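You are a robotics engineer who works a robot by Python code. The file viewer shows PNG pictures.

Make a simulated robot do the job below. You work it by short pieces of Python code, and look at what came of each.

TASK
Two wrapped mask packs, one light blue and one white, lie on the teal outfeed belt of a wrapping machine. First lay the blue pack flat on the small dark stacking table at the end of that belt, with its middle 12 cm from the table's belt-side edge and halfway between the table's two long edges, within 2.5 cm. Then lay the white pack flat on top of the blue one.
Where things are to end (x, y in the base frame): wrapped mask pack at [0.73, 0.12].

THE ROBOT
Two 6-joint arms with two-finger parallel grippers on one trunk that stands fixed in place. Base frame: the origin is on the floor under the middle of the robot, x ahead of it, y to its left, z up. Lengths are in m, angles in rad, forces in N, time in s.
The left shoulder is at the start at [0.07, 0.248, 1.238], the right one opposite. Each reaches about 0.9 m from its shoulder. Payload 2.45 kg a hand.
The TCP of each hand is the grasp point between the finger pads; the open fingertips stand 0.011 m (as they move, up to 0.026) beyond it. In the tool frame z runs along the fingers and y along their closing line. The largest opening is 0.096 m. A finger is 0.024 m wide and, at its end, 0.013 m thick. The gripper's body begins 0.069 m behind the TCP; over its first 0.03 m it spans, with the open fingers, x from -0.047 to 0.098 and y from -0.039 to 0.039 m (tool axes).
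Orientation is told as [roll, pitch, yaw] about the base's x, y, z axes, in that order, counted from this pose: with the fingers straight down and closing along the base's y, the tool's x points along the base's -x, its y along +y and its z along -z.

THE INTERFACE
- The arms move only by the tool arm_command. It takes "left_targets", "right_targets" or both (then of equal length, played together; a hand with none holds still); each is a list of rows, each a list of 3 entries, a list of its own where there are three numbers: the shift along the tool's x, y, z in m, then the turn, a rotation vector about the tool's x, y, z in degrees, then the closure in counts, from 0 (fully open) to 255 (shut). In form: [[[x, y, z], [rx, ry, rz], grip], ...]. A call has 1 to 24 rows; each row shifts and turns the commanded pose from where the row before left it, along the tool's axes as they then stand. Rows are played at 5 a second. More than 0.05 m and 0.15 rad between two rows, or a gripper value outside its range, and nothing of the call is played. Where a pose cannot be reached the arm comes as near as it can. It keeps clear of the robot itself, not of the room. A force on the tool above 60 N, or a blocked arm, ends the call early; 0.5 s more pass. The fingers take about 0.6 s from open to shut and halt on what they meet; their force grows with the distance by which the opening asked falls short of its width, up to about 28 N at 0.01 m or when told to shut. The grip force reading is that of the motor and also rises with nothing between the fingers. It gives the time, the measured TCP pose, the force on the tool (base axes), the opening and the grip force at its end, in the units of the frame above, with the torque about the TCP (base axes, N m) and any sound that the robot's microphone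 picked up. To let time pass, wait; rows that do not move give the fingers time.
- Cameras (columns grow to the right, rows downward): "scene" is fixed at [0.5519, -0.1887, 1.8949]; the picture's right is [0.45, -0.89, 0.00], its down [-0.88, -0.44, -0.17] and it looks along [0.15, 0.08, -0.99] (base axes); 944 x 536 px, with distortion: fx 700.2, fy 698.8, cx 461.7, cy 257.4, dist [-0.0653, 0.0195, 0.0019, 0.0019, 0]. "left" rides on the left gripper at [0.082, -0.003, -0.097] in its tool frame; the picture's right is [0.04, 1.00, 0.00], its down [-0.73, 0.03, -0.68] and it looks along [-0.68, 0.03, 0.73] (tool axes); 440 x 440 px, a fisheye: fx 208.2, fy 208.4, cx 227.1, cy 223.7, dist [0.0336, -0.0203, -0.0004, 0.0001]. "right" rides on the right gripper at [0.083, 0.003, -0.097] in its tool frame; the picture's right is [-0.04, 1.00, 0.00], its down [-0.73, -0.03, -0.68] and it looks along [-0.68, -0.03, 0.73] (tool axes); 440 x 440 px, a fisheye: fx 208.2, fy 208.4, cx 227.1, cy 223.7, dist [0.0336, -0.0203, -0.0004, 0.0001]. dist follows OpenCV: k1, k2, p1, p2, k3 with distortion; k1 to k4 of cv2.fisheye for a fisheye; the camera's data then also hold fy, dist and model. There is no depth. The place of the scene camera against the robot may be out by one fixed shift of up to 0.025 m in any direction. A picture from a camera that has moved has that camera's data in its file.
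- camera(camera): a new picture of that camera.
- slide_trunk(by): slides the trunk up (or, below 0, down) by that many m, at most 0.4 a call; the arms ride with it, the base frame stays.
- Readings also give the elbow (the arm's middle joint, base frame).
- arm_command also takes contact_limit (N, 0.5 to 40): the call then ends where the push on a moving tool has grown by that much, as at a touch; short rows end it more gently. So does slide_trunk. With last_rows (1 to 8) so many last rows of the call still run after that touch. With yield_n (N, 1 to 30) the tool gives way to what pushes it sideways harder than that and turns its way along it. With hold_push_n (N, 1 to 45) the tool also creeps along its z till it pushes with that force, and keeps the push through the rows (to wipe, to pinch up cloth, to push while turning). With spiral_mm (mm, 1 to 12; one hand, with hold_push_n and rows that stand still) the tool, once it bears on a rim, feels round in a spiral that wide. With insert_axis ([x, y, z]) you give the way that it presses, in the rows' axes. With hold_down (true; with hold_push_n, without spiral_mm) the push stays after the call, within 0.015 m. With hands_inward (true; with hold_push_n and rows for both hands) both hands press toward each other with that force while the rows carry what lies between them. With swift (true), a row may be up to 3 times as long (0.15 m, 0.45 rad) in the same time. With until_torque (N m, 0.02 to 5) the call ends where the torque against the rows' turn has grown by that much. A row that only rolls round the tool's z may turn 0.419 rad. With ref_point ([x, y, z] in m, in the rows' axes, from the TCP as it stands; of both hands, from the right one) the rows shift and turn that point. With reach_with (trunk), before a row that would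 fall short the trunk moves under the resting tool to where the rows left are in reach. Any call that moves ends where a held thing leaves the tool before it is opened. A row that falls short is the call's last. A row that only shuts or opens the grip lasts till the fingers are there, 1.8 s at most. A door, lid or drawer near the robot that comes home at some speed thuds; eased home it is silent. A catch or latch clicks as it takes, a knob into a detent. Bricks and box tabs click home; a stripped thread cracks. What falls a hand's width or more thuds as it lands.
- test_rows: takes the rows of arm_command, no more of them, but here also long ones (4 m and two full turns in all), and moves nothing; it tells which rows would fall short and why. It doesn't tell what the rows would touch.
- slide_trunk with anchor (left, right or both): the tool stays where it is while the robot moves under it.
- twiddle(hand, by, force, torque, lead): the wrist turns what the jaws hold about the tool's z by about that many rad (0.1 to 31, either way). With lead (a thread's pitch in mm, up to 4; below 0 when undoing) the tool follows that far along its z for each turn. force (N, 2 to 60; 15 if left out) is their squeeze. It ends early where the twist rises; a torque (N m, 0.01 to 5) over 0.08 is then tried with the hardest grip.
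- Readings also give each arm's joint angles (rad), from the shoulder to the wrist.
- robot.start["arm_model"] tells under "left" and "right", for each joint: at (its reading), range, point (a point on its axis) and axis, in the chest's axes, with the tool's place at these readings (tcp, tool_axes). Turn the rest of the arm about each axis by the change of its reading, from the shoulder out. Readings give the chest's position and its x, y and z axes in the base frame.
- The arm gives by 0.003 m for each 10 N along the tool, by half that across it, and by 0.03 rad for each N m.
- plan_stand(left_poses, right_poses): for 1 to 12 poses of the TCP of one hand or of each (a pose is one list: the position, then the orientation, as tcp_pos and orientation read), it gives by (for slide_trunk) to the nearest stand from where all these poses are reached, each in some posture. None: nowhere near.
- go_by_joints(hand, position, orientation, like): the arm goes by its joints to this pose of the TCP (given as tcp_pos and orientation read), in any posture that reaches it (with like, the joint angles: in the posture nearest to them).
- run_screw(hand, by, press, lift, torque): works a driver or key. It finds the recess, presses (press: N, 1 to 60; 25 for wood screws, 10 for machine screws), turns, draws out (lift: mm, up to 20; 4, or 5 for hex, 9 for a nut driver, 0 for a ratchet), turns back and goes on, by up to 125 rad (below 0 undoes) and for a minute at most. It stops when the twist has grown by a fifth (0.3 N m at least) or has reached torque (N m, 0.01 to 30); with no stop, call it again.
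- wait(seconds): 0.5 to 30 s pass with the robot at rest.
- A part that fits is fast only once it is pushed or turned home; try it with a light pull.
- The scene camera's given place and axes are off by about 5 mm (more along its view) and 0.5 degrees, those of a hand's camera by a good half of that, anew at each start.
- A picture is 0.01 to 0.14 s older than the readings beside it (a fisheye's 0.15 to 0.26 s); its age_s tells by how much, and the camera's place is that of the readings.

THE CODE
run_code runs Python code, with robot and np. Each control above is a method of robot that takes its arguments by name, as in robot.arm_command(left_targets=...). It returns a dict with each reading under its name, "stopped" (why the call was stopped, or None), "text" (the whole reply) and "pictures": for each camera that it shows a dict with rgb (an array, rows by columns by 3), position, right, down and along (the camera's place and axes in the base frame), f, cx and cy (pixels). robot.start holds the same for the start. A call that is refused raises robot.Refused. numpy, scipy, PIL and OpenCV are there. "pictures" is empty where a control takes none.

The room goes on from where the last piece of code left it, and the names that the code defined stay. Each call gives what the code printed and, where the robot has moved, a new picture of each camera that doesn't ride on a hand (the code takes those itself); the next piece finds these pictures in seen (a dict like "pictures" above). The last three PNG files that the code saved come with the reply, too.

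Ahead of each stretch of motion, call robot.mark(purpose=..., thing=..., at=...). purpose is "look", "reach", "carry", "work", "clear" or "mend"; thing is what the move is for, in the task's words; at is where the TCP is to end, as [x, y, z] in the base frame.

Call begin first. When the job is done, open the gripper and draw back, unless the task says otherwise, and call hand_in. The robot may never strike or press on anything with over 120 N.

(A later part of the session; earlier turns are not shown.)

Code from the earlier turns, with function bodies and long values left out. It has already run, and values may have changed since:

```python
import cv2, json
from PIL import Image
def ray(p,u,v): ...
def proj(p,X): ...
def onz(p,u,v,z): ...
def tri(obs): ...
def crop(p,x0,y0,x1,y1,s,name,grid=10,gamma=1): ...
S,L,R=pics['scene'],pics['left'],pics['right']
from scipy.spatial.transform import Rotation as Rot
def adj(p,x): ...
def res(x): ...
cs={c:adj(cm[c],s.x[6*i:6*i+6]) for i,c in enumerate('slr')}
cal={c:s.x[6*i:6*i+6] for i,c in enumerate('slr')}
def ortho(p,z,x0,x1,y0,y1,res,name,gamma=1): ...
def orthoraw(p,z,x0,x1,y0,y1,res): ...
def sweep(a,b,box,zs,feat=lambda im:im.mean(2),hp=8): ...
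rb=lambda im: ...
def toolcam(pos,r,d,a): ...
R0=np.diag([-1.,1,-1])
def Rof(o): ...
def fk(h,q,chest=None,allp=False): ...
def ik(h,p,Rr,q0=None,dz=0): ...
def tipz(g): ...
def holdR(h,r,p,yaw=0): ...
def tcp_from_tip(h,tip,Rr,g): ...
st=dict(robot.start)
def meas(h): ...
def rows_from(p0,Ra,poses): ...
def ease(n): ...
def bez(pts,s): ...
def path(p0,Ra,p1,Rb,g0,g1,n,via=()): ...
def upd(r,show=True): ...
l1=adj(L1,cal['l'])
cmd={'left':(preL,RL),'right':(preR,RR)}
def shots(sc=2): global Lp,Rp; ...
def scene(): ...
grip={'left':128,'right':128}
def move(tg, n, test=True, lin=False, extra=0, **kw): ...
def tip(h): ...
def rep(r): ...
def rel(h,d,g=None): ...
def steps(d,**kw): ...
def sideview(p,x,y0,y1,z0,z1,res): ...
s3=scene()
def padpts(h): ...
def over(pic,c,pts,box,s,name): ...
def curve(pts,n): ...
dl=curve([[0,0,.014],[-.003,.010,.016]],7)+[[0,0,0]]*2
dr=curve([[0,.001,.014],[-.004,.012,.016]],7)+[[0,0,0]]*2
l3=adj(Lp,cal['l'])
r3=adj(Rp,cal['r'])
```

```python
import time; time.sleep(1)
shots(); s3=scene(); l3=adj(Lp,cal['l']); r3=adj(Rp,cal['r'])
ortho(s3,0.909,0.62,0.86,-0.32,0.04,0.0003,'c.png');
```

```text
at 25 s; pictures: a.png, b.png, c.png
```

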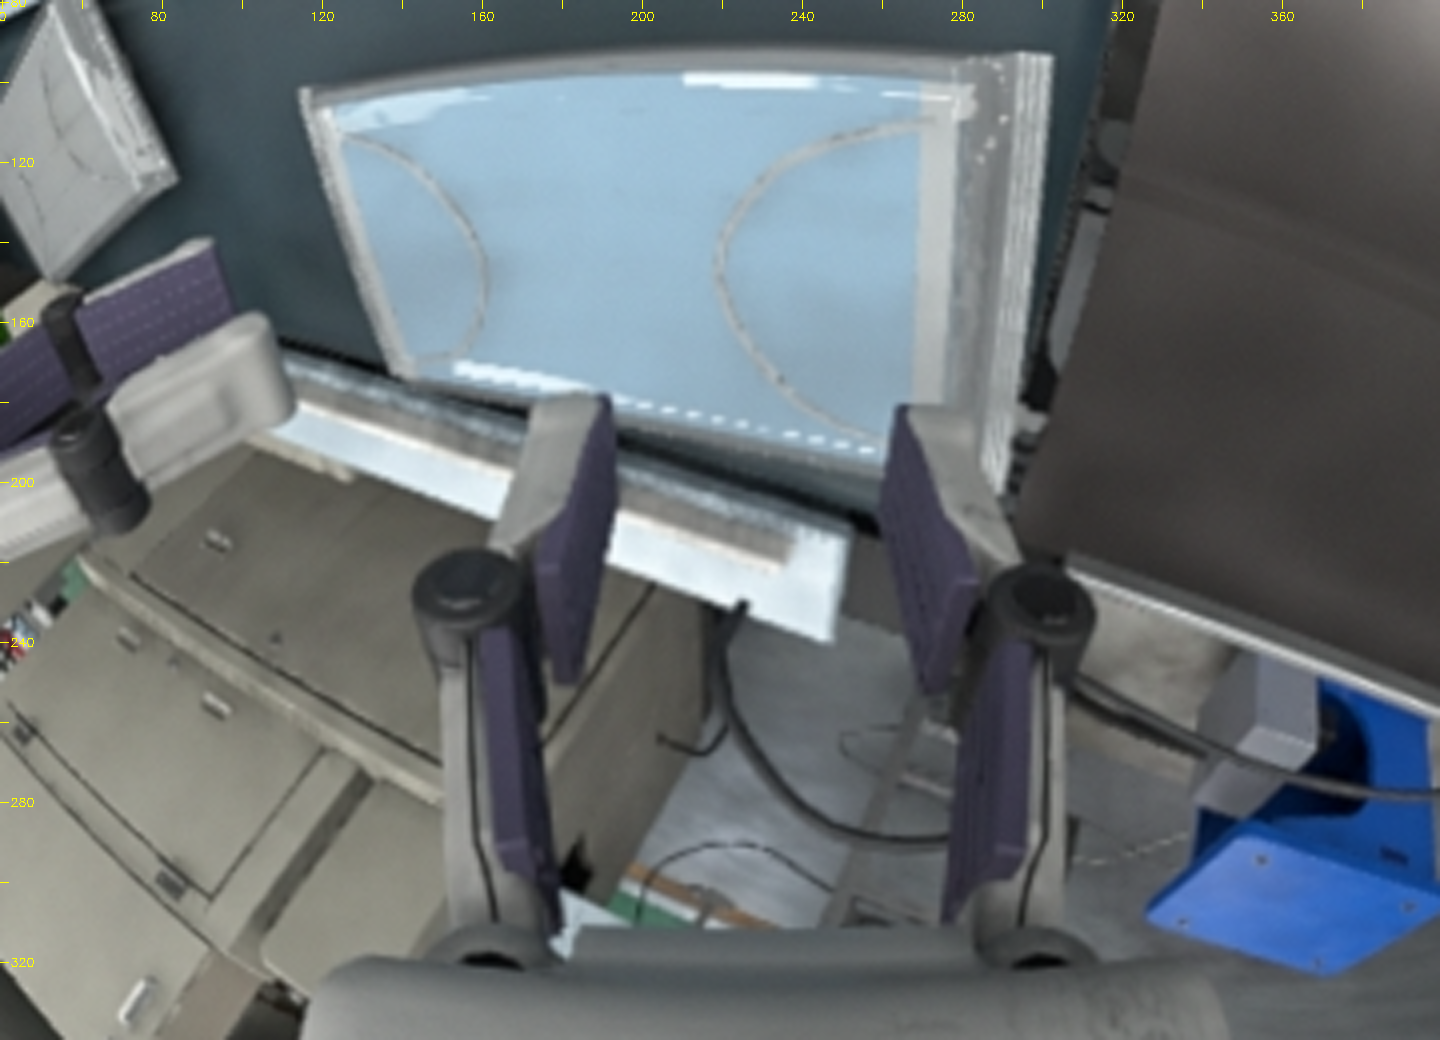

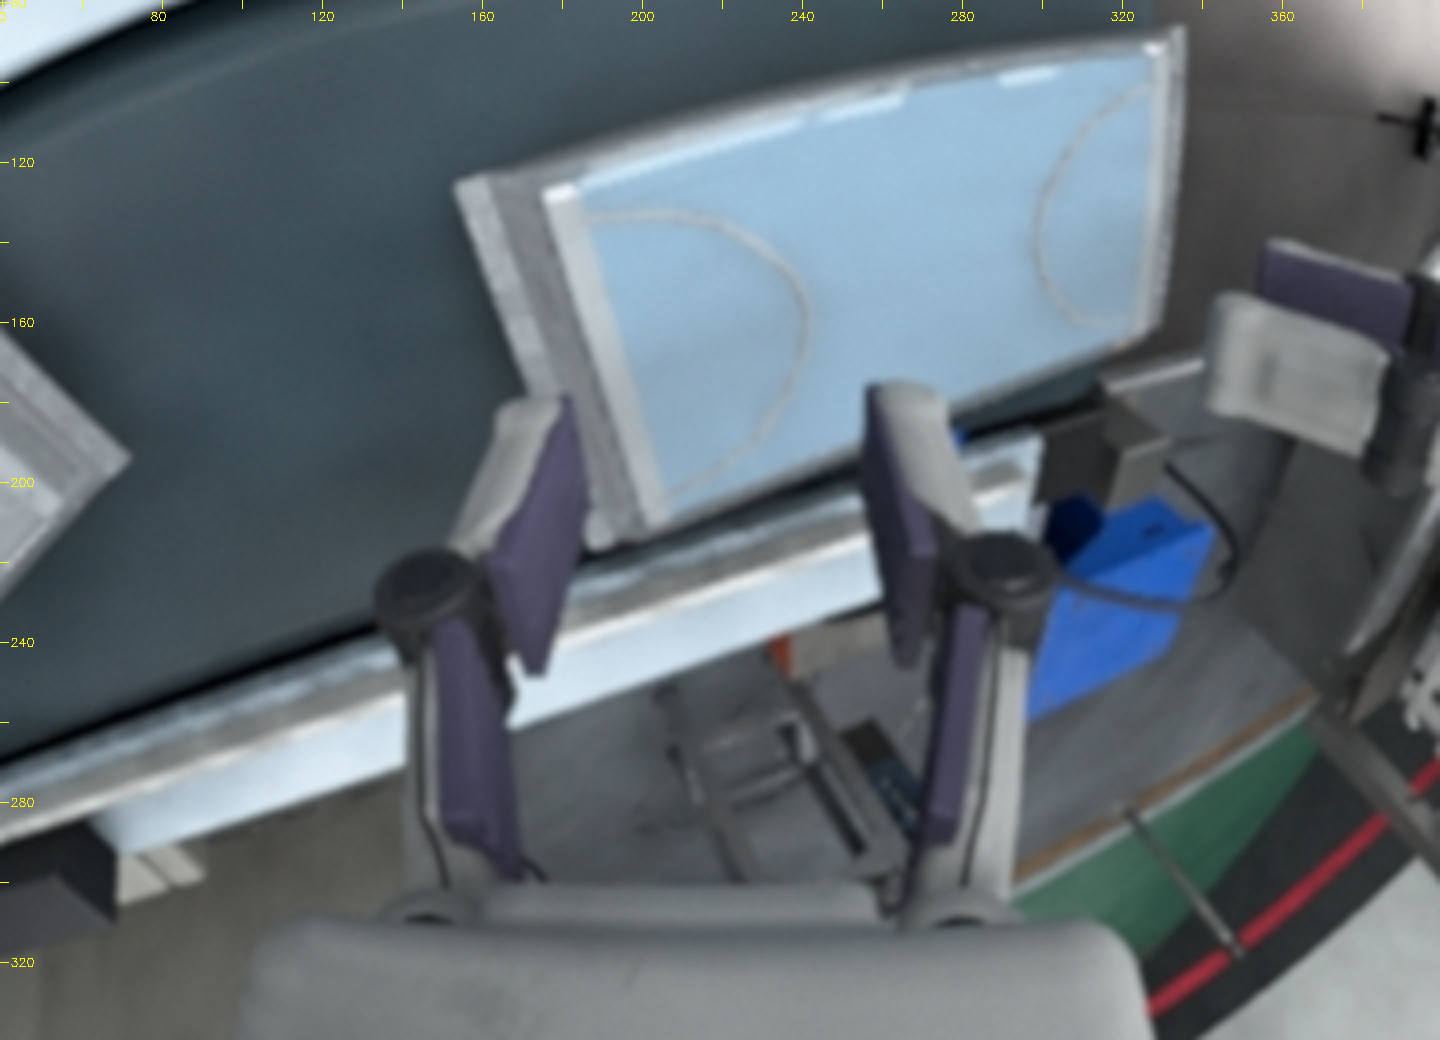

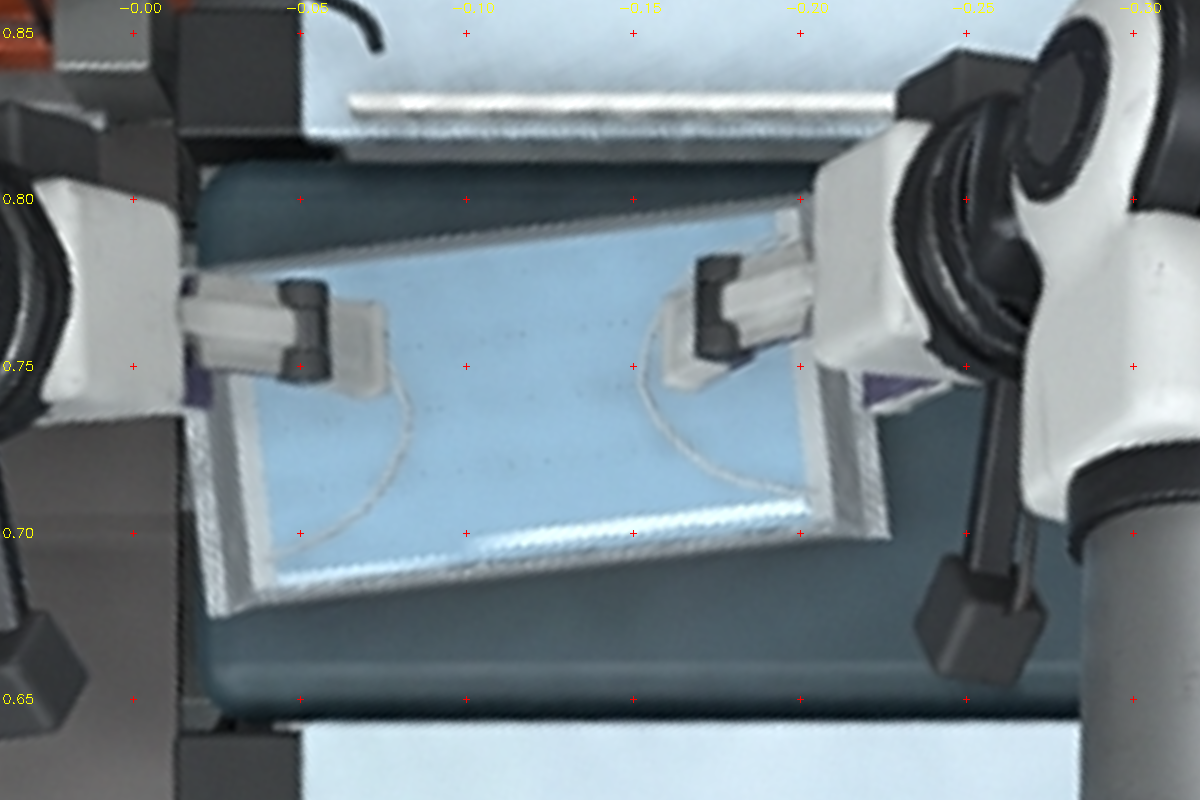

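```python
def crossR(yaw,lean,pitch):
    return Rot.from_euler('z',yaw,degrees=True).as_matrix()@Rot.from_euler('y',-pitch,degrees=True).as_matrix()@Rot.from_euler('x',lean,degrees=True).as_matrix()@Rot.from_euler('z',-90,degrees=True).as_matrix()@R0
def lowest(Rr,g): # lowest finger point relative to TCP (z)
    return min((Rr@np.array([x,y,tipz(g)]))[2] for x in(-.012,.012) for y in(-g/2-.006,g/2+.006))
def cross_tcp(G,zlow,Rr,g):
    # G: xy of the pad contact, 9 mm above the lowest finger point
    z=zlow-lowest(Rr,g); t=(zlow+.010-z)/Rr[2,2]
    return np.array([G[0]-t*Rr[0,2],G[1]-t*Rr[1,2],z])
def axis(yaw): return np.array([-np.sin(np.radians(yaw)),np.cos(np.radians(yaw))])
q0=np.array(st['right_joint angles']); 
for lam,s_,p2 in [(30,.02,6),(35,.015,5),(38,.015,4),(42,.01,4)]:
    for nm,c,yaw,z,p,g in[('pick',(.7377,-.119),6.7,.901,0,.096),('place',(.725,.115),0,.866,p2,.07),('place open',(.725,.115),0,.866,p2,.096),('above',(.725,.115),0,.93,p2,.07)]:
        Rr=crossR(yaw,lam,p); t=cross_tcp(np.array(c)-s_*axis(yaw),z,Rr,g); qq=q0.copy(); qq[6]=1.4
        q,e=ik('right',t-[.004,0,0],Rr,qq,dz=-.15); print(lam,s_,nm,t,q,round(e,4))
print('knob',tri([(s3,227,112),(cs['l'],321,173.5),(l1,358.5,231.5)]))
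print('near+',tri([(l3,303,93),(r3,336,86)]),'near-',tri([(l3,113.7,101.5),(r3,152.5,125.5)]))
```

```text
30 0.02 pick [ 0.7404 -0.142   0.9165] [ 1.8266 -0.0068  0.      0.5388  0.5322 -1.3811  1.3325] 0.0
30 0.02 place [0.7231 0.0845 0.8941] [ 1.8573 -0.3661  0.      0.6438  0.6688 -1.0034  1.5946] 0.0
30 0.02 place open [0.7238 0.0886 0.8871] [ 1.8321 -0.37    0.      0.6134  0.6568 -1.0036  1.6076] 0.0
30 0.02 above [0.7231 0.0845 0.9581] [ 1.9485 -0.3641  0.      0.6232  0.6658 -1.0995  1.6512] 0.0
35 0.015 pick [ 0.7399 -0.138   0.9169] [ 1.8031  0.01    0.      0.5172  0.612  -1.4092  1.3041] 0.0
35 0.015 place [0.7235 0.0878 0.8934] [ 1.8367 -0.3458  0.      0.6383  0.7652 -1.0165  1.528 ] 0.0
35 0.015 place open [0.7241 0.0926 0.8865] [ 1.8111 -0.3509  0.      0.6057  0.7533 -1.0163  1.5427] 0.0
35 0.015 above [0.7235 0.0878 0.9574] [ 1.9335 -0.3451  0.      0.6302  0.7608 -1.102   1.59  ] 0.0
38 0.015 pick [ 0.74   -0.1386  0.9171] [ 1.7834  0.0238  0.      0.4939  0.6577 -1.4336  1.2887] 0.0
38 0.015 place [0.7238 0.087  0.8925] [ 1.819  -0.3294  0.      0.627   0.8173 -1.0368  1.4947] 0.0
38 0.015 place open [0.7243 0.0923 0.8858] [ 1.793  -0.3352  0.      0.593   0.8058 -1.0363  1.5103] 0.0
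38 0.015 above [0.7238 0.087  0.9565] [ 1.9194 -0.3294  0.      0.6276  0.8136 -1.1154  1.5579] 0.0
42 0.01 pick [ 0.7395 -0.1345  0.9172] [ 1.7599  0.034   0.      0.4712  0.722  -1.4589  1.2725] 0.0
42 0.01 place [0.7239 0.0903 0.8923] [ 1.8105 -0.318   0.      0.6426  0.9027 -1.0348  1.4269] 0.0
42 0.01 place open [0.7243 0.096  0.8859] [ 1.7852 -0.3245  0.      0.6084  0.8916 -1.0333  1.4434] 0.0
42 0.01 above [0.7239 0.0903 0.9563] [ 1.9163 -0.319   0.      0.6547  0.8983 -1.1047  1.4922] 0.0
knob (array([0.7114, 0.2768, 0.9639]), [0.0020039296288107363, 0.0014235910746578824, 0.0013873098833391605])
near+ (array([ 0.6777, -0.0192,  0.9038]), [0.0004563982365693105, 0.0004563982365696362]) near- (array([ 0.7007, -0.2269,  0.9072]), [0.0009210086042596544, 0.0009210086042598713])
at 25 s; pictures: none, as the robot has not moved
```

```python
yawB=6.5; RB=crossR(yawB,30,0); GB=np.array([.7395,-.118])-.012*axis(yawB)
tB=cross_tcp(GB,.901,RB,.096); pre=tB+[0,0,.030]
robot.mark(purpose='mend',thing='light blue mask pack',at=[float(x) for x in tB])
cmd['left']=meas('left'); cmd['right']=(meas('right')[0],cmd['right'][1])
r=move({'left':(np.array([.63,.24,1.05]),holdR('left',20,6),None,[[.70,.08,1.05],[.65,.2,1.05]]),'right':(pre,RB,0,[pre+[0,-.02,.04]])},16)
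def shotR(box=(40,60,420,330)):
    global Rp,r3
    Rp=robot.camera(camera='right')['pictures']['right']; r3=adj(Rp,cal['r']); crop(Rp,*box,4,'b.png',grid=20)
shotR()
```

```text
time_s: 29.2
left_tcp_pos: [0.6295, 0.2398, 1.0501]
left_orientation: [-0.351, -0.102, 0.037]
left_force: [0.2, -0.2, -0.1]
left_wrist_torque: [0.03, -0.01, -0.02]
left_finger_gap: 0.0469
left_grip_force: 0.1
left_joint angles: [2.513, 0.14, 0.0, 1.449, 0.291, -0.991, -0.222]
right_tcp_pos: [0.7418, -0.1349, 0.947]
right_orientation: [0.006, 0.518, -1.452]
right_force: [-0.5, -0.2, 0.2]
right_wrist_torque: [0.0, -0.02, 0.01]
right_finger_gap: 0.0942
right_grip_force: 0.0
right_joint angles: [1.887, -0.017, 0.0, 0.555, 0.531, -1.405, 1.36]
chest position: [0.0043, 0.0, 1.0877]
stopped: None tips [0.6322 0.2533 1.0187] [ 0.6944 -0.1345  0.9364]
at 29 s; pictures: scene, b.png
```

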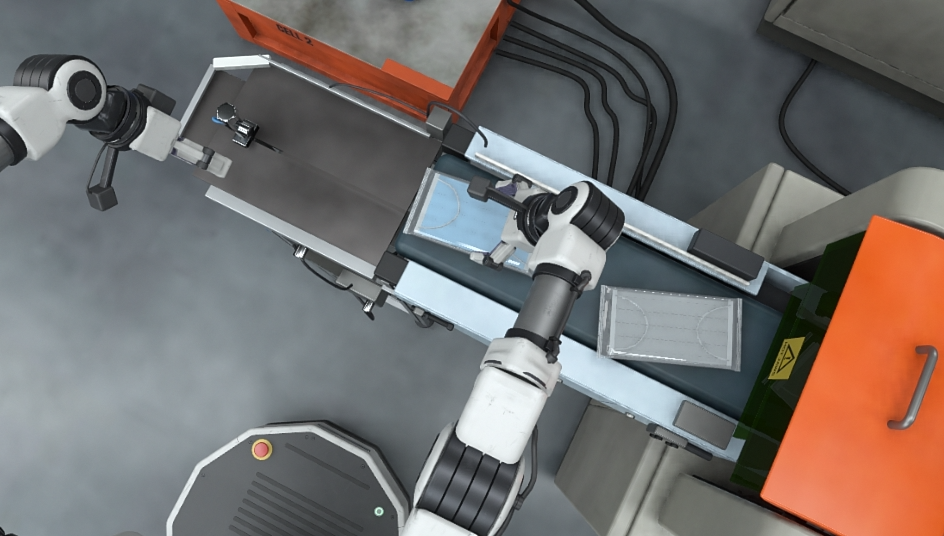

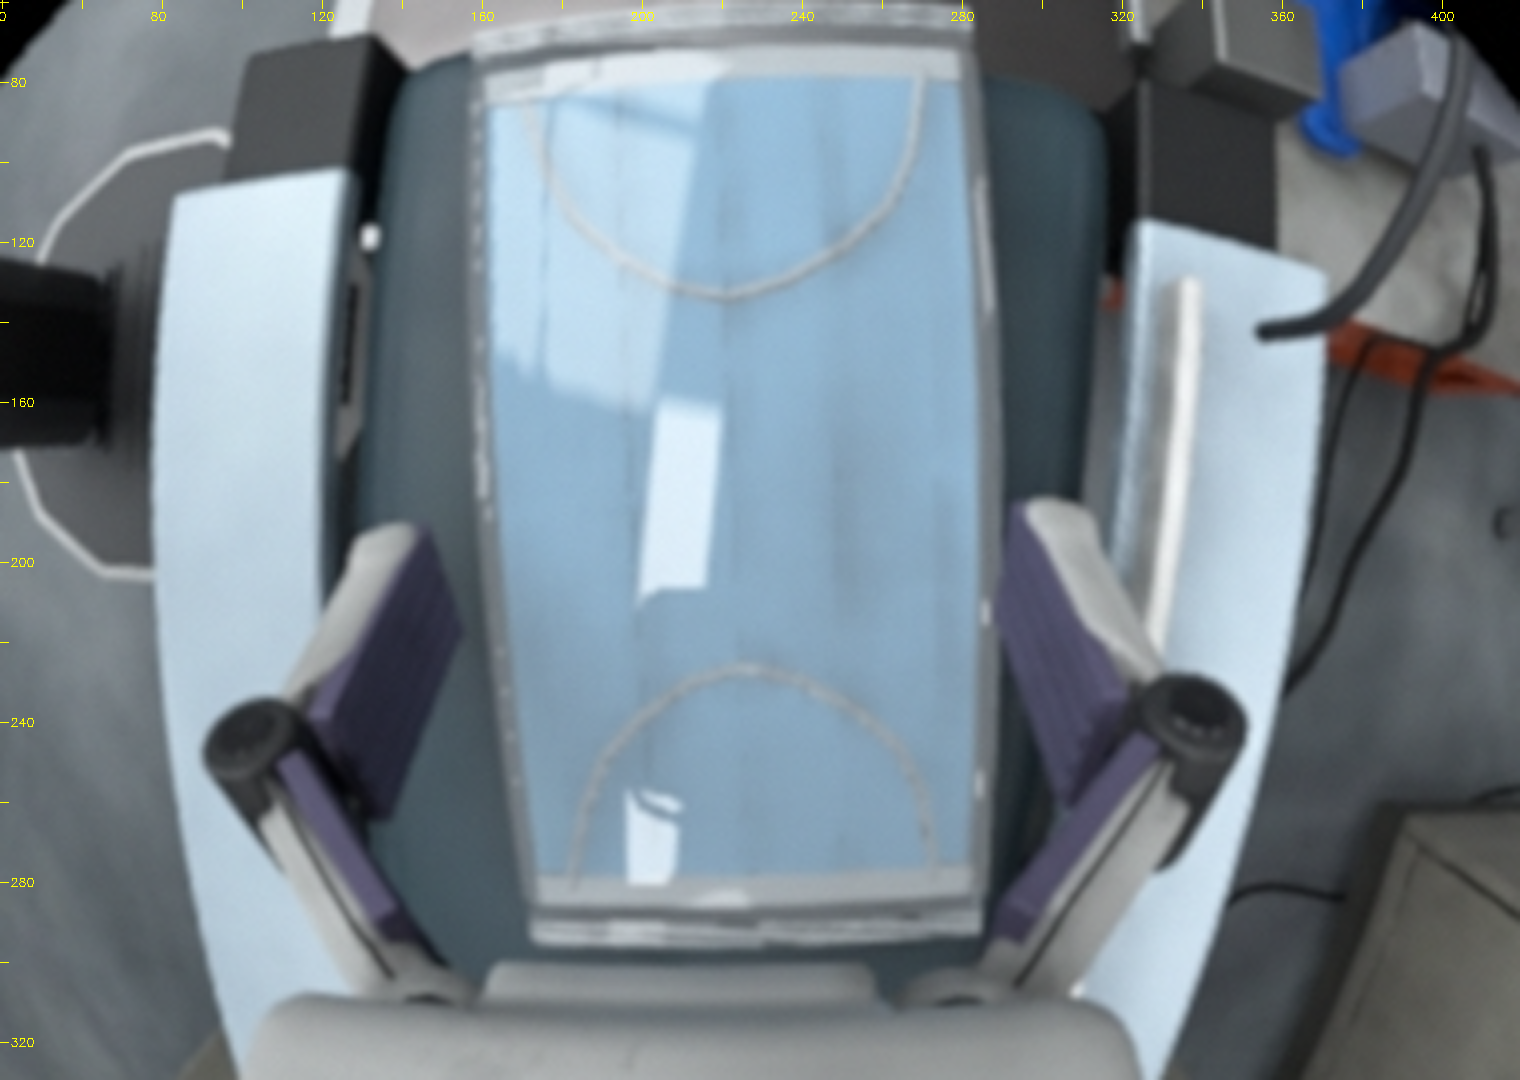

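```python
def intool(c,h='right'):
    p,Rr=meas(h); return dict(c,position=Rr.T@(c['position']-p),right=Rr.T@c['right'],down=Rr.T@c['down'],along=Rr.T@c['along'])
for c in (Rp,r3):
    T=intool(c)
    for (u,v),x in zip([(147,191),(155,217),(292.5,186),(288,212)],[.012,-.012,.012,-.012]):
        o,d=ray(T,u,v); print(o+d*(x-o[0])/d[0], o+d*(tipz(.0942)-o[2])/d[2])
def across(c,G,yaw,z=.909,half=.012):
    a=axis(yaw); n=np.array([a[1],-a[0]]); us=np.arange(-.065,.065,.00025); prof=[]
    for t in np.linspace(-half,half,15):
        X=np.c_[np.array(G)+t*a+us[:,None]*n,np.full(len(us),z)]; uv=proj(c,X).astype(np.float32)
        prof.append(cv2.remap(c['rgb'],uv[None,:,0],uv[None,:,1],cv2.INTER_LINEAR)[0,:,0].astype(float))
    pr=np.mean(prof,0); out=[]
    for sg in(1,-1):
        q=pr[::sg]; u=us[::sg]; b=np.minimum.accumulate(q); i=np.argmax(q>b+22); out.append(u[i])
    return np.array(out)
p,Rr=meas('right')
for t in(-.05,0,.05):
    for c in(Rp,r3): 
        e=across(c,p[:2]+t*axis(yawB),yawB); print(t,e,e.mean(),np.diff(e))
```

```text
[ 0.012  -0.0561  0.0153] [ 0.0142 -0.0543  0.0119]
[-0.012  -0.057   0.0163] [-0.0083 -0.0547  0.0119]
[0.012  0.0401 0.0146] [0.0137 0.0392 0.0119]
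[-0.012   0.0411  0.0172] [-0.0076  0.0393  0.0119]
[ 0.012  -0.0552  0.0129] [ 0.0126 -0.0547  0.0119]
[-0.012  -0.0565  0.0143] [-0.01   -0.0552  0.0119]
[0.012  0.0392 0.012 ] [0.0121 0.0391 0.0119]
[-0.012   0.0403  0.015 ] [-0.0094  0.0392  0.0119]
-0.05 [-0.0575  0.049 ] -0.004249999999999948 [0.1065]
-0.05 [-0.0577  0.0488] -0.0044999999999999485 [0.1065]
0 [-0.0582  0.0465] -0.00587499999999995 [0.1048]
0 [-0.0582  0.0463] -0.00599999999999995 [0.1045]
0.05 [-0.0577  0.0483] -0.004749999999999949 [0.106]
0.05 [-0.0577  0.048 ] -0.004874999999999949 [0.1058]
at 29 s; pictures: none, as the robot has not moved
```

```python
T=intool(Rp); print({k:T[k] for k in('position','right','down','along')})
r=robot.camera(camera='right'); print(r['text']); print({k:v for k,v in r['pictures']['right'].items() if k!='rgb'}); print(Rp['position'])
Rr0=Rof(robot.start['right_orientation']);pr0=np.array(robot.start['right_tcp_pos'])
print(Rr0.T@(R['position']-pr0),Rr0.T@R['right'],Rr0.T@R['down'],Rr0.T@R['along'])
```

```text
{'position': array([ 0.0834,  0.0009, -0.0969]), 'right': array([-0.0414,  0.9991,  0.0012]), 'down': array([-0.7347, -0.0297, -0.6777]), 'along': array([-0.6771, -0.0289,  0.7352])}
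taken
{'position': array([ 0.7392, -0.1106,  1.0725]), 'right': array([ 0.9966,  0.0803, -0.0163]), 'down': array([ 0.0819, -0.9709,  0.2249]), 'along': array([ 0.0023, -0.2255, -0.9742]), 'f': 208.2, 'cx': 227.1, 'cy': 223.7, 'fy': 208.4, 'dist': array([ 0.0336, -0.0203, -0.0004,  0.0001]), 'model': 'fisheye', 'age_s': 0.238}
[ 0.7392 -0.1106  1.0725]
[ 0.0844  0.0031 -0.0966] [-0.0399  0.9993 -0.0002] [-0.7332 -0.0295 -0.6794] [-0.6789 -0.027   0.7337]
at 29 s; pictures: none, as the robot has not moved
```

```python
r=steps({'right':[[.001,0,-.003],[.0012,.0003,-.004],[.0003,0,-.004]]+[[0,0,-.003]]*4+[[0,0,-.002]]*3+[[0,0,0]]*2},contact_limit=8)
shotR()
print(meas('right')[0][2]+lowest(meas('right')[1],st['right_finger_gap']))
```

```text
time_s: 31.8
left_tcp_pos: [0.6291, 0.24, 1.0503]
left_orientation: [-0.351, -0.102, 0.037]
left_force: [-0.5, -0.3, 0.4]
left_mean force: [-0.4, 0.14, -0.03]
left_wrist_torque: [-0.01, -0.03, -0.01]
left_finger_gap: 0.0469
left_grip_force: 0.0
left_joint angles: [2.513, 0.14, 0.0, 1.449, 0.291, -0.991, -0.222]
right_tcp_pos: [0.743, -0.1345, 0.9192]
right_orientation: [0.007, 0.519, -1.451]
right_force: [0.3, -1.0, 3.8]
right_mean force: [-0.15, 0.04, 3.43]
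right_wrist_torque: [0.0, -0.04, 0.03]
right_finger_gap: 0.0945
right_grip_force: 1.8
right_joint angles: [1.838, -0.017, 0.0, 0.541, 0.532, -1.374, 1.342]
chest position: [0.0053, -0.0007, 1.0864]
stopped: None tips [0.6318 0.2535 1.0189] [ 0.6955 -0.1342  0.9087]
0.9027033492311262
at 32 s; pictures: scene, b.png
```

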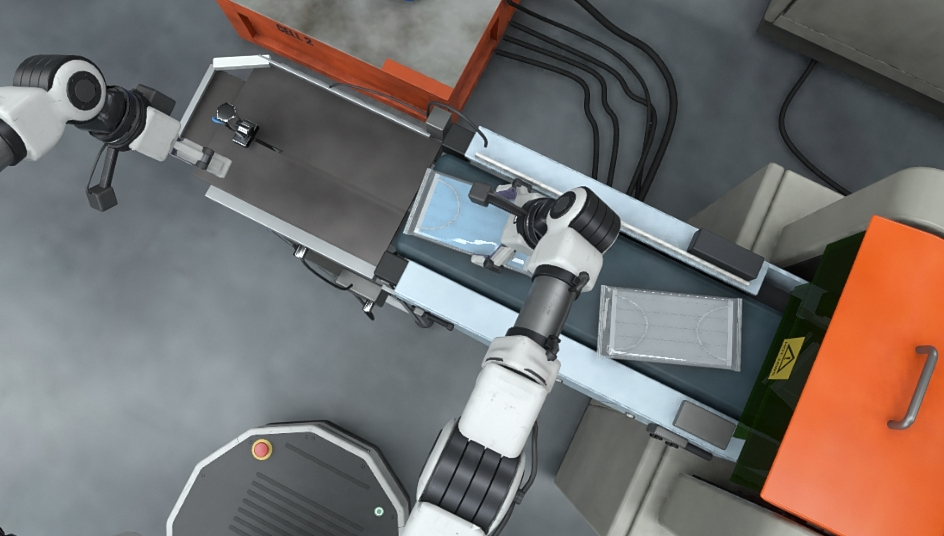

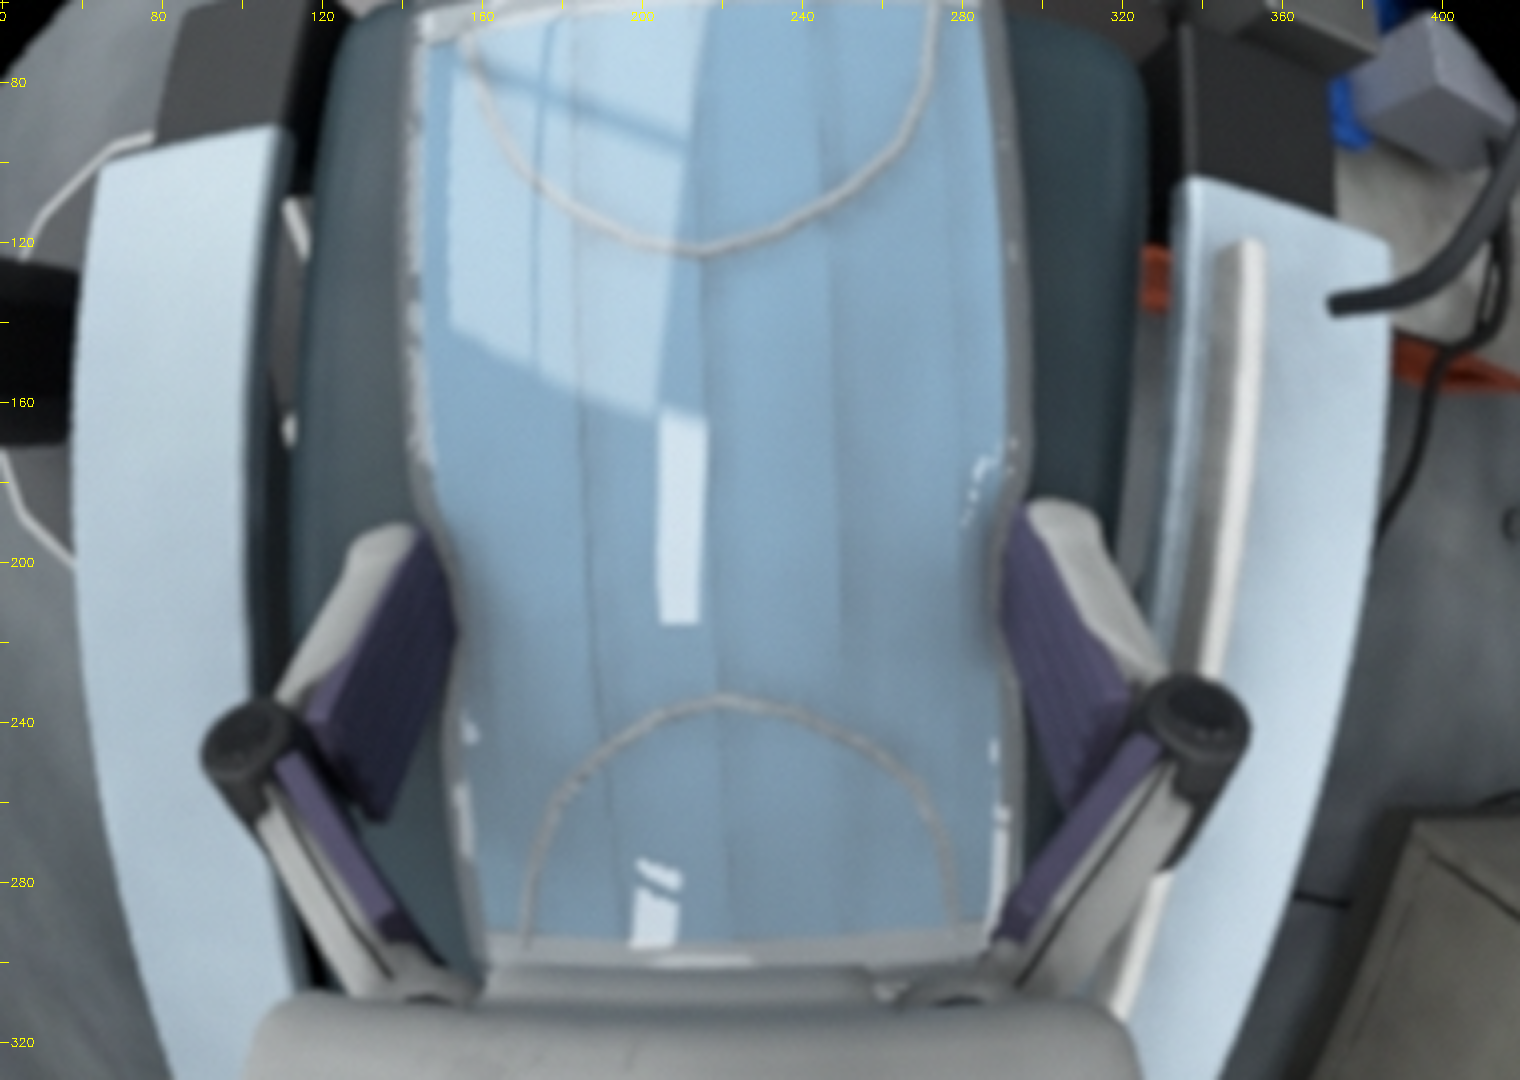

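```python
def cnt(g): return int(round((0.096-g)/0.096*255))
def griprows(g0,g1,n,extra=0.):
    gs=np.linspace(g0,g1,n+1); return [[[0,0,float(-(tipz(b)-tipz(a))+extra/n)],[0,0,0],max(0,cnt(b))] for a,b in zip(gs,gs[1:])]
rows=griprows(.0945,.070,5,extra=.0015); grip['right']=rows[-1][2]; rows+=[[[0,0,0],[0,0,0],grip['right']]]*2
r=robot.arm_command(right_targets=rows); upd(r,False); rep(r)
shotR()
print(meas('right')[0][2]+lowest(meas('right')[1],st['right_finger_gap']))
```

```text
time_s: 33.4
left_tcp_pos: [0.6294, 0.2405, 1.05]
left_orientation: [-0.351, -0.104, 0.037]
left_force: [0.6, -0.1, 0.8]
left_mean force: [-0.44, -0.61, 0.71]
left_wrist_torque: [-0.01, 0.0, 0.01]
left_finger_gap: 0.0469
left_grip_force: 0.1
left_joint angles: [2.513, 0.14, 0.0, 1.449, 0.291, -0.991, -0.222]
right_tcp_pos: [0.743, -0.139, 0.9256]
right_orientation: [0.006, 0.517, -1.449]
right_force: [-0.1, 0.0, 6.8]
right_mean force: [-0.42, 0.35, 6.79]
right_wrist_torque: [0.0, 0.05, 0.02]
right_finger_gap: 0.072
right_grip_force: 4.8
right_joint angles: [1.841, -0.01, 0.0, 0.529, 0.529, -1.391, 1.344]
chest position: [0.0054, 0.001, 1.087]
stopped: None tips [0.6322 0.254  1.0186] [ 0.7062 -0.1333  0.9078]
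0.901870766280445
at 33 s; pictures: scene, b.png
```

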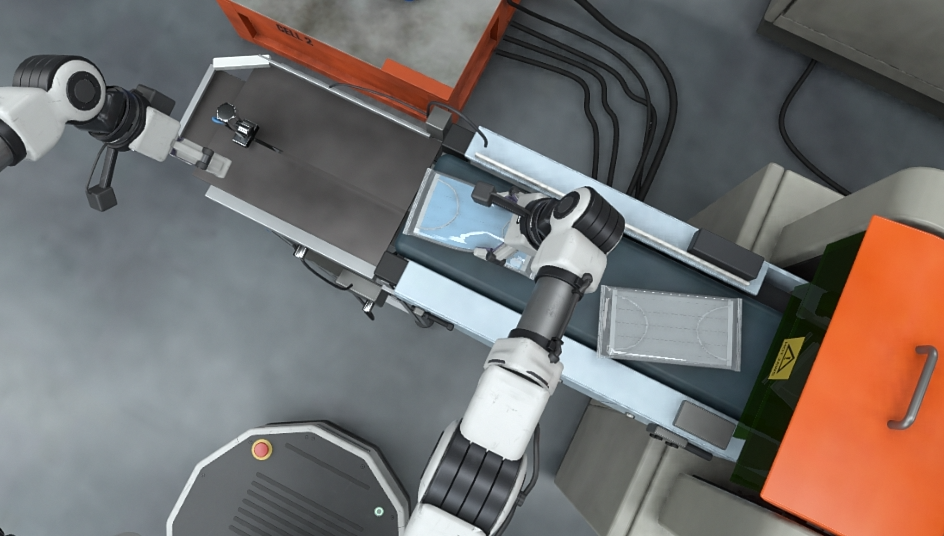

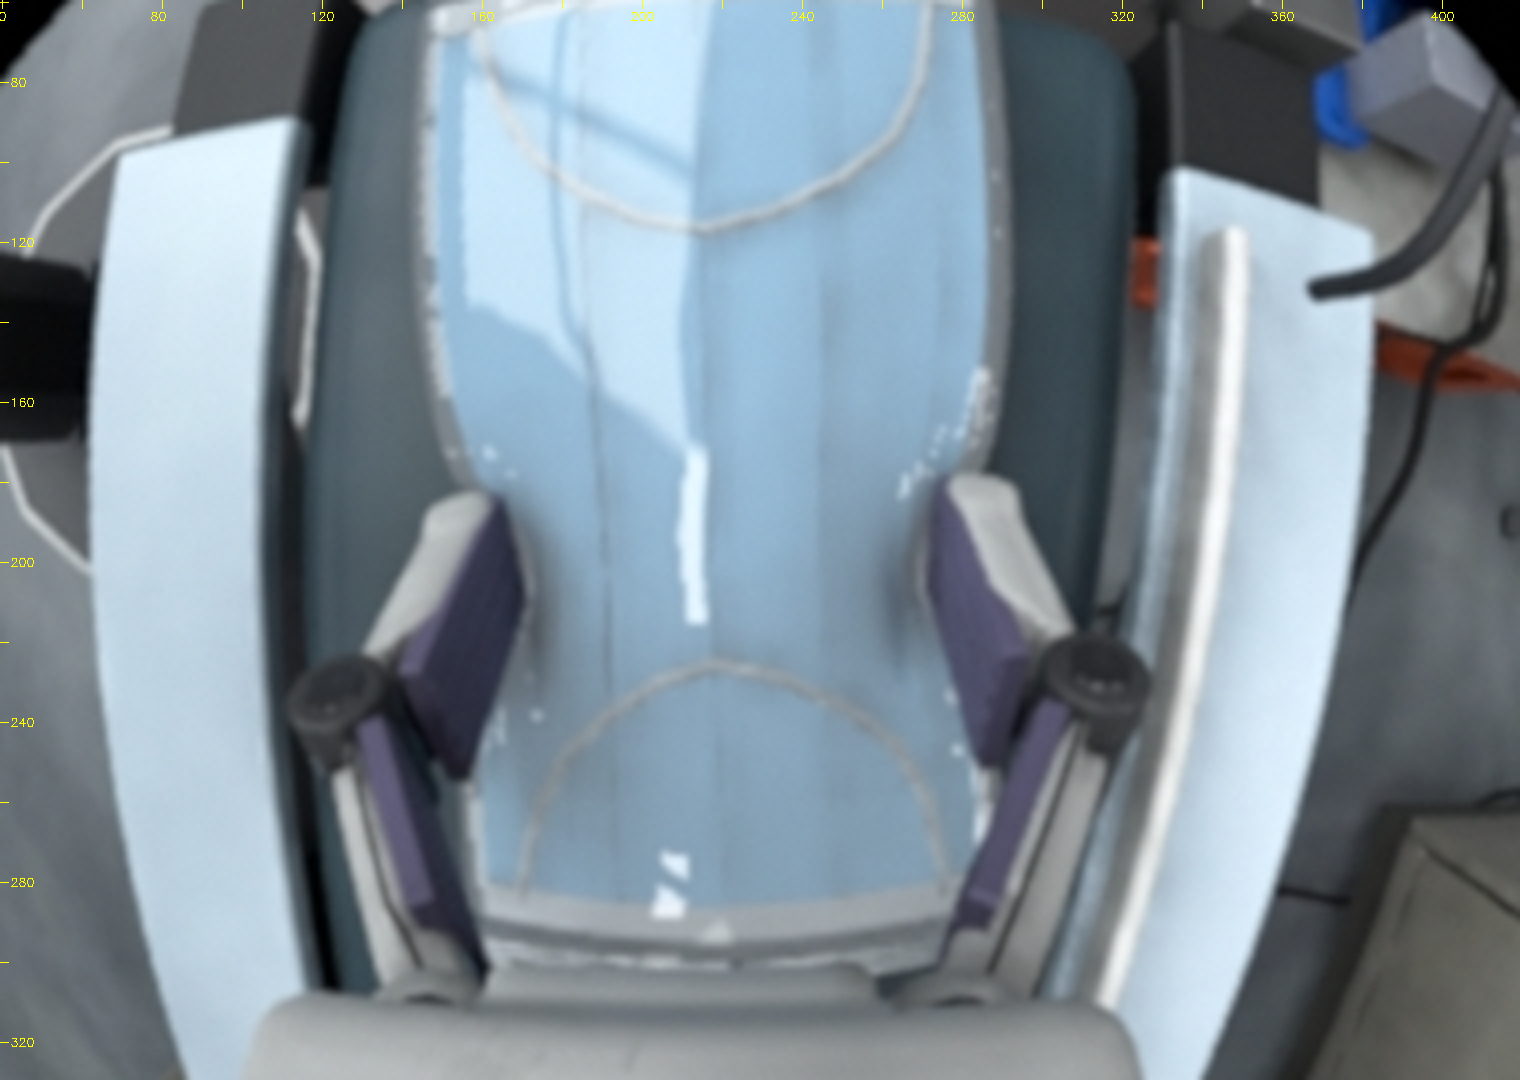

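```python
rows=griprows(.070,.054,4,extra=-.0003); grip['right']=rows[-1][2]; rows+=[[[0,0,0],[0,0,0],grip['right']]]*2
r=robot.arm_command(right_targets=rows); upd(r,False); rep(r)
shotR()
print(meas('right')[0][2]+lowest(meas('right')[1],st['right_finger_gap']))
Lp=robot.camera(camera='left')['pictures']['left']; crop(Lp,60,110,220,250,7,'a.png')
```

```text
time_s: 34.7
left_tcp_pos: [0.6297, 0.2404, 1.05]
left_orientation: [-0.351, -0.104, 0.037]
left_force: [-0.5, 0.7, 1.0]
left_mean force: [0.19, -0.03, 0.53]
left_wrist_torque: [0.01, 0.0, 0.01]
left_finger_gap: 0.0469
left_grip_force: 0.0
left_joint angles: [2.513, 0.14, 0.0, 1.449, 0.291, -0.991, -0.222]
right_tcp_pos: [0.7435, -0.1397, 0.9293]
right_orientation: [0.008, 0.522, -1.452]
right_force: [-0.4, 0.3, 3.4]
right_mean force: [-0.24, 0.53, 3.59]
right_wrist_torque: [0.03, -0.01, -0.03]
right_finger_gap: 0.0556
right_grip_force: 5.5
right_joint angles: [1.84, -0.007, 0.0, 0.511, 0.529, -1.403, 1.347]
chest position: [0.0059, 0.0009, 1.087]
stopped: None tips [0.6325 0.2539 1.0186] [ 0.7147 -0.1311  0.9085]
0.9024740845314349
at 35 s; pictures: scene, b.png, a.png
```

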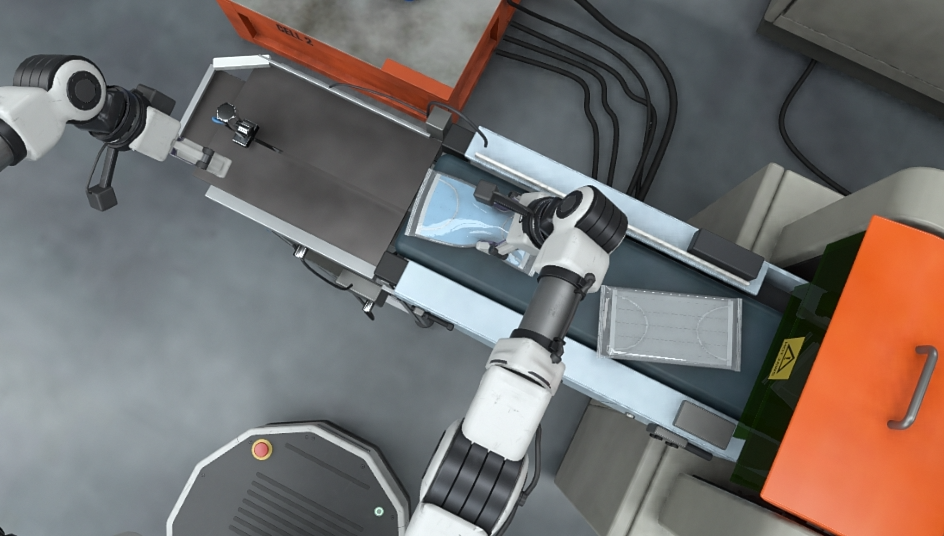

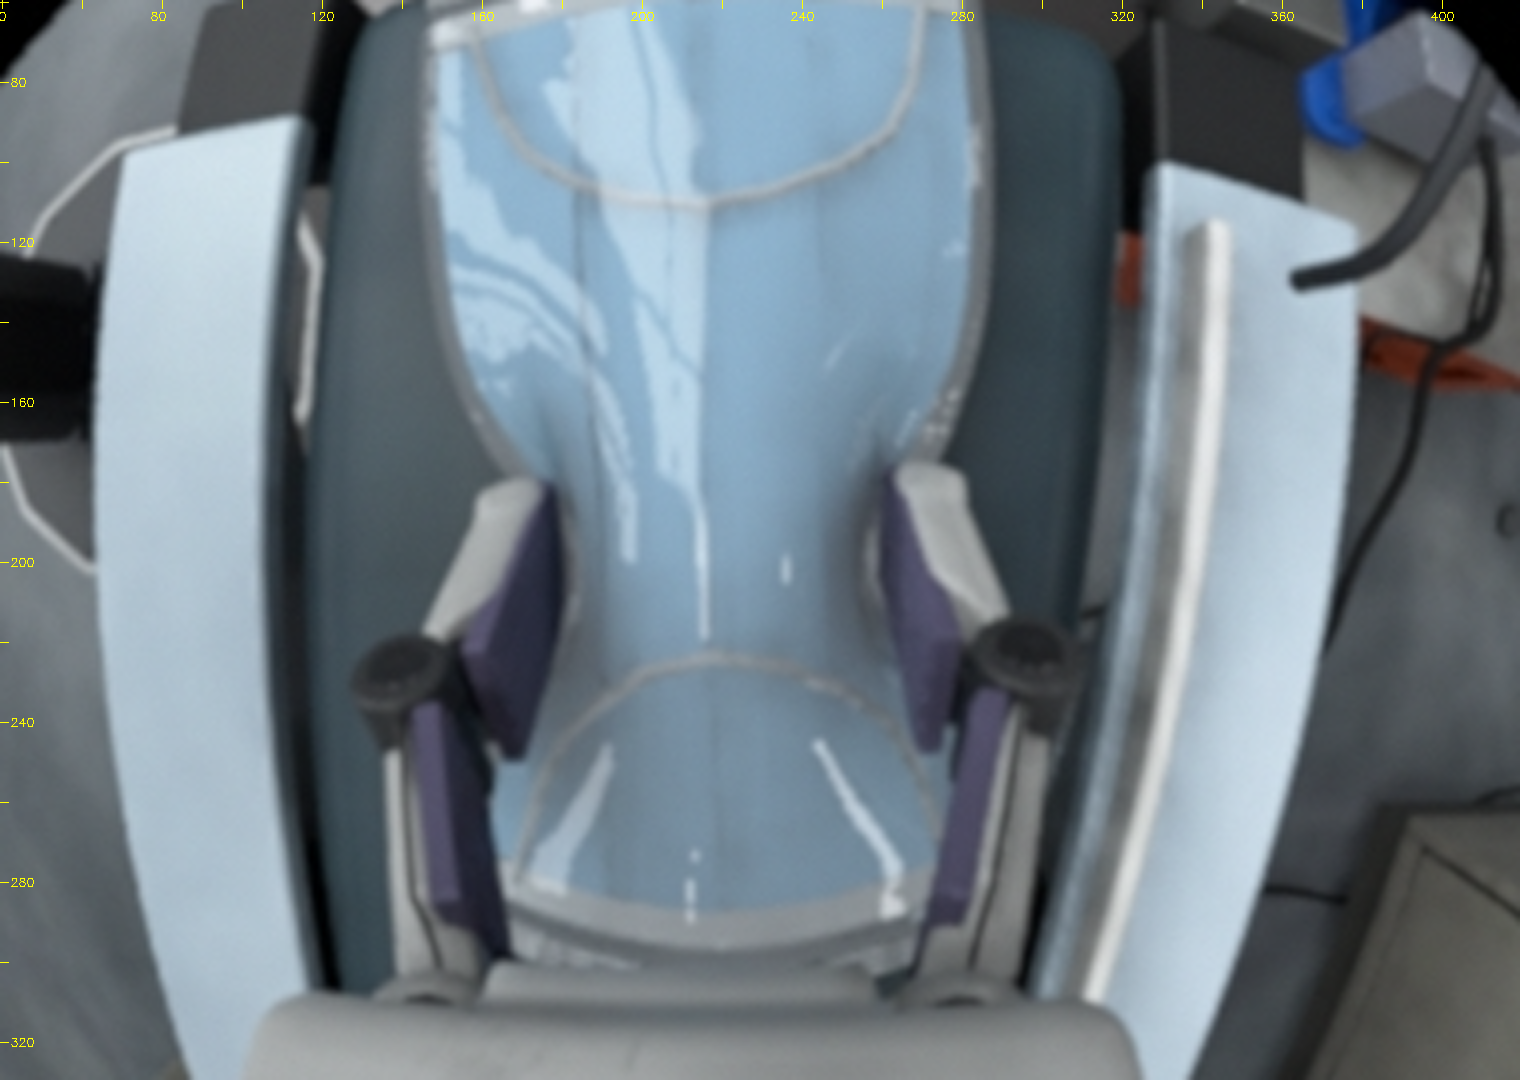

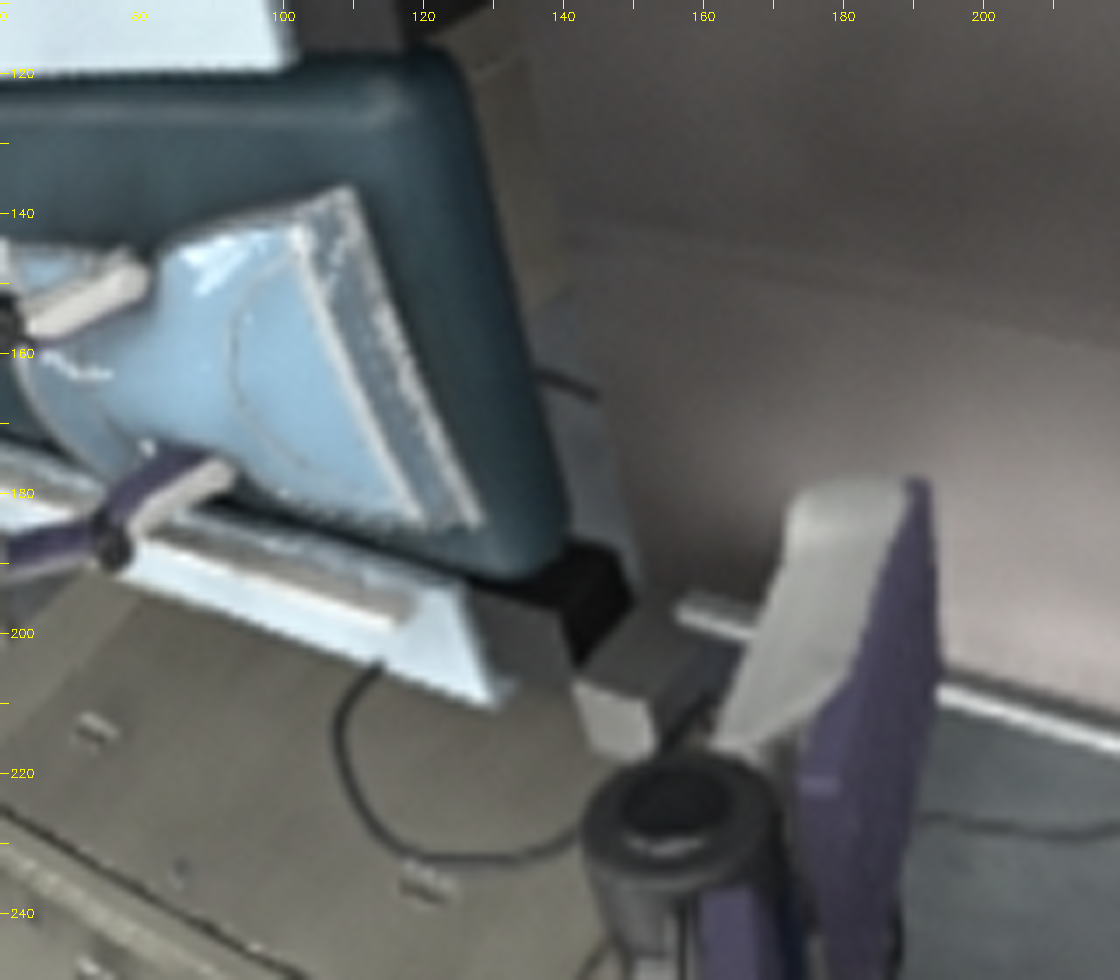

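```python
RP=crossR(0,30,5); tP=cross_tcp(np.array([.727,.117-.012]),.867,RP,.0556); print(tP)
robot.mark(purpose='carry',thing='light blue mask pack',at=[float(x) for x in tP])
r=steps({'right':curve([[0,0,.025],[-.002,.012,.036]],6)})
shotR()
Lp=robot.camera(camera='left')['pictures']['left']; crop(Lp,20,110,180,250,7,'a.png')
```

```text
[0.7253 0.0937 0.8964]
time_s: 36.1
left_tcp_pos: [0.6297, 0.2404, 1.05]
left_orientation: [-0.351, -0.102, 0.037]
left_force: [-0.8, -0.4, -0.5]
left_wrist_torque: [-0.01, 0.0, 0.01]
left_finger_gap: 0.0469
left_grip_force: 0.1
left_joint angles: [2.515, 0.14, 0.0, 1.45, 0.291, -0.991, -0.222]
right_tcp_pos: [0.7416, -0.1287, 0.9626]
right_orientation: [0.007, 0.519, -1.45]
right_force: [-0.3, 1.2, 1.1]
right_wrist_torque: [-0.01, -0.01, 0.0]
right_finger_gap: 0.0536
right_grip_force: 0.1
right_joint angles: [1.895, -0.026, 0.0, 0.525, 0.531, -1.433, 1.384]
chest position: [0.0046, 0.0007, 1.0871]
stopped in row 6 (right hand): the held thing left the tool; the commanded pose is now the measured one
stopped: stopped in row 6 (right hand): the held thing left the tool; the commanded pose is now the measured one tips [0.6324 0.2539 1.0186] [ 0.7137 -0.12    0.9415]
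at 36 s; pictures: scene, b.png, a.png
```

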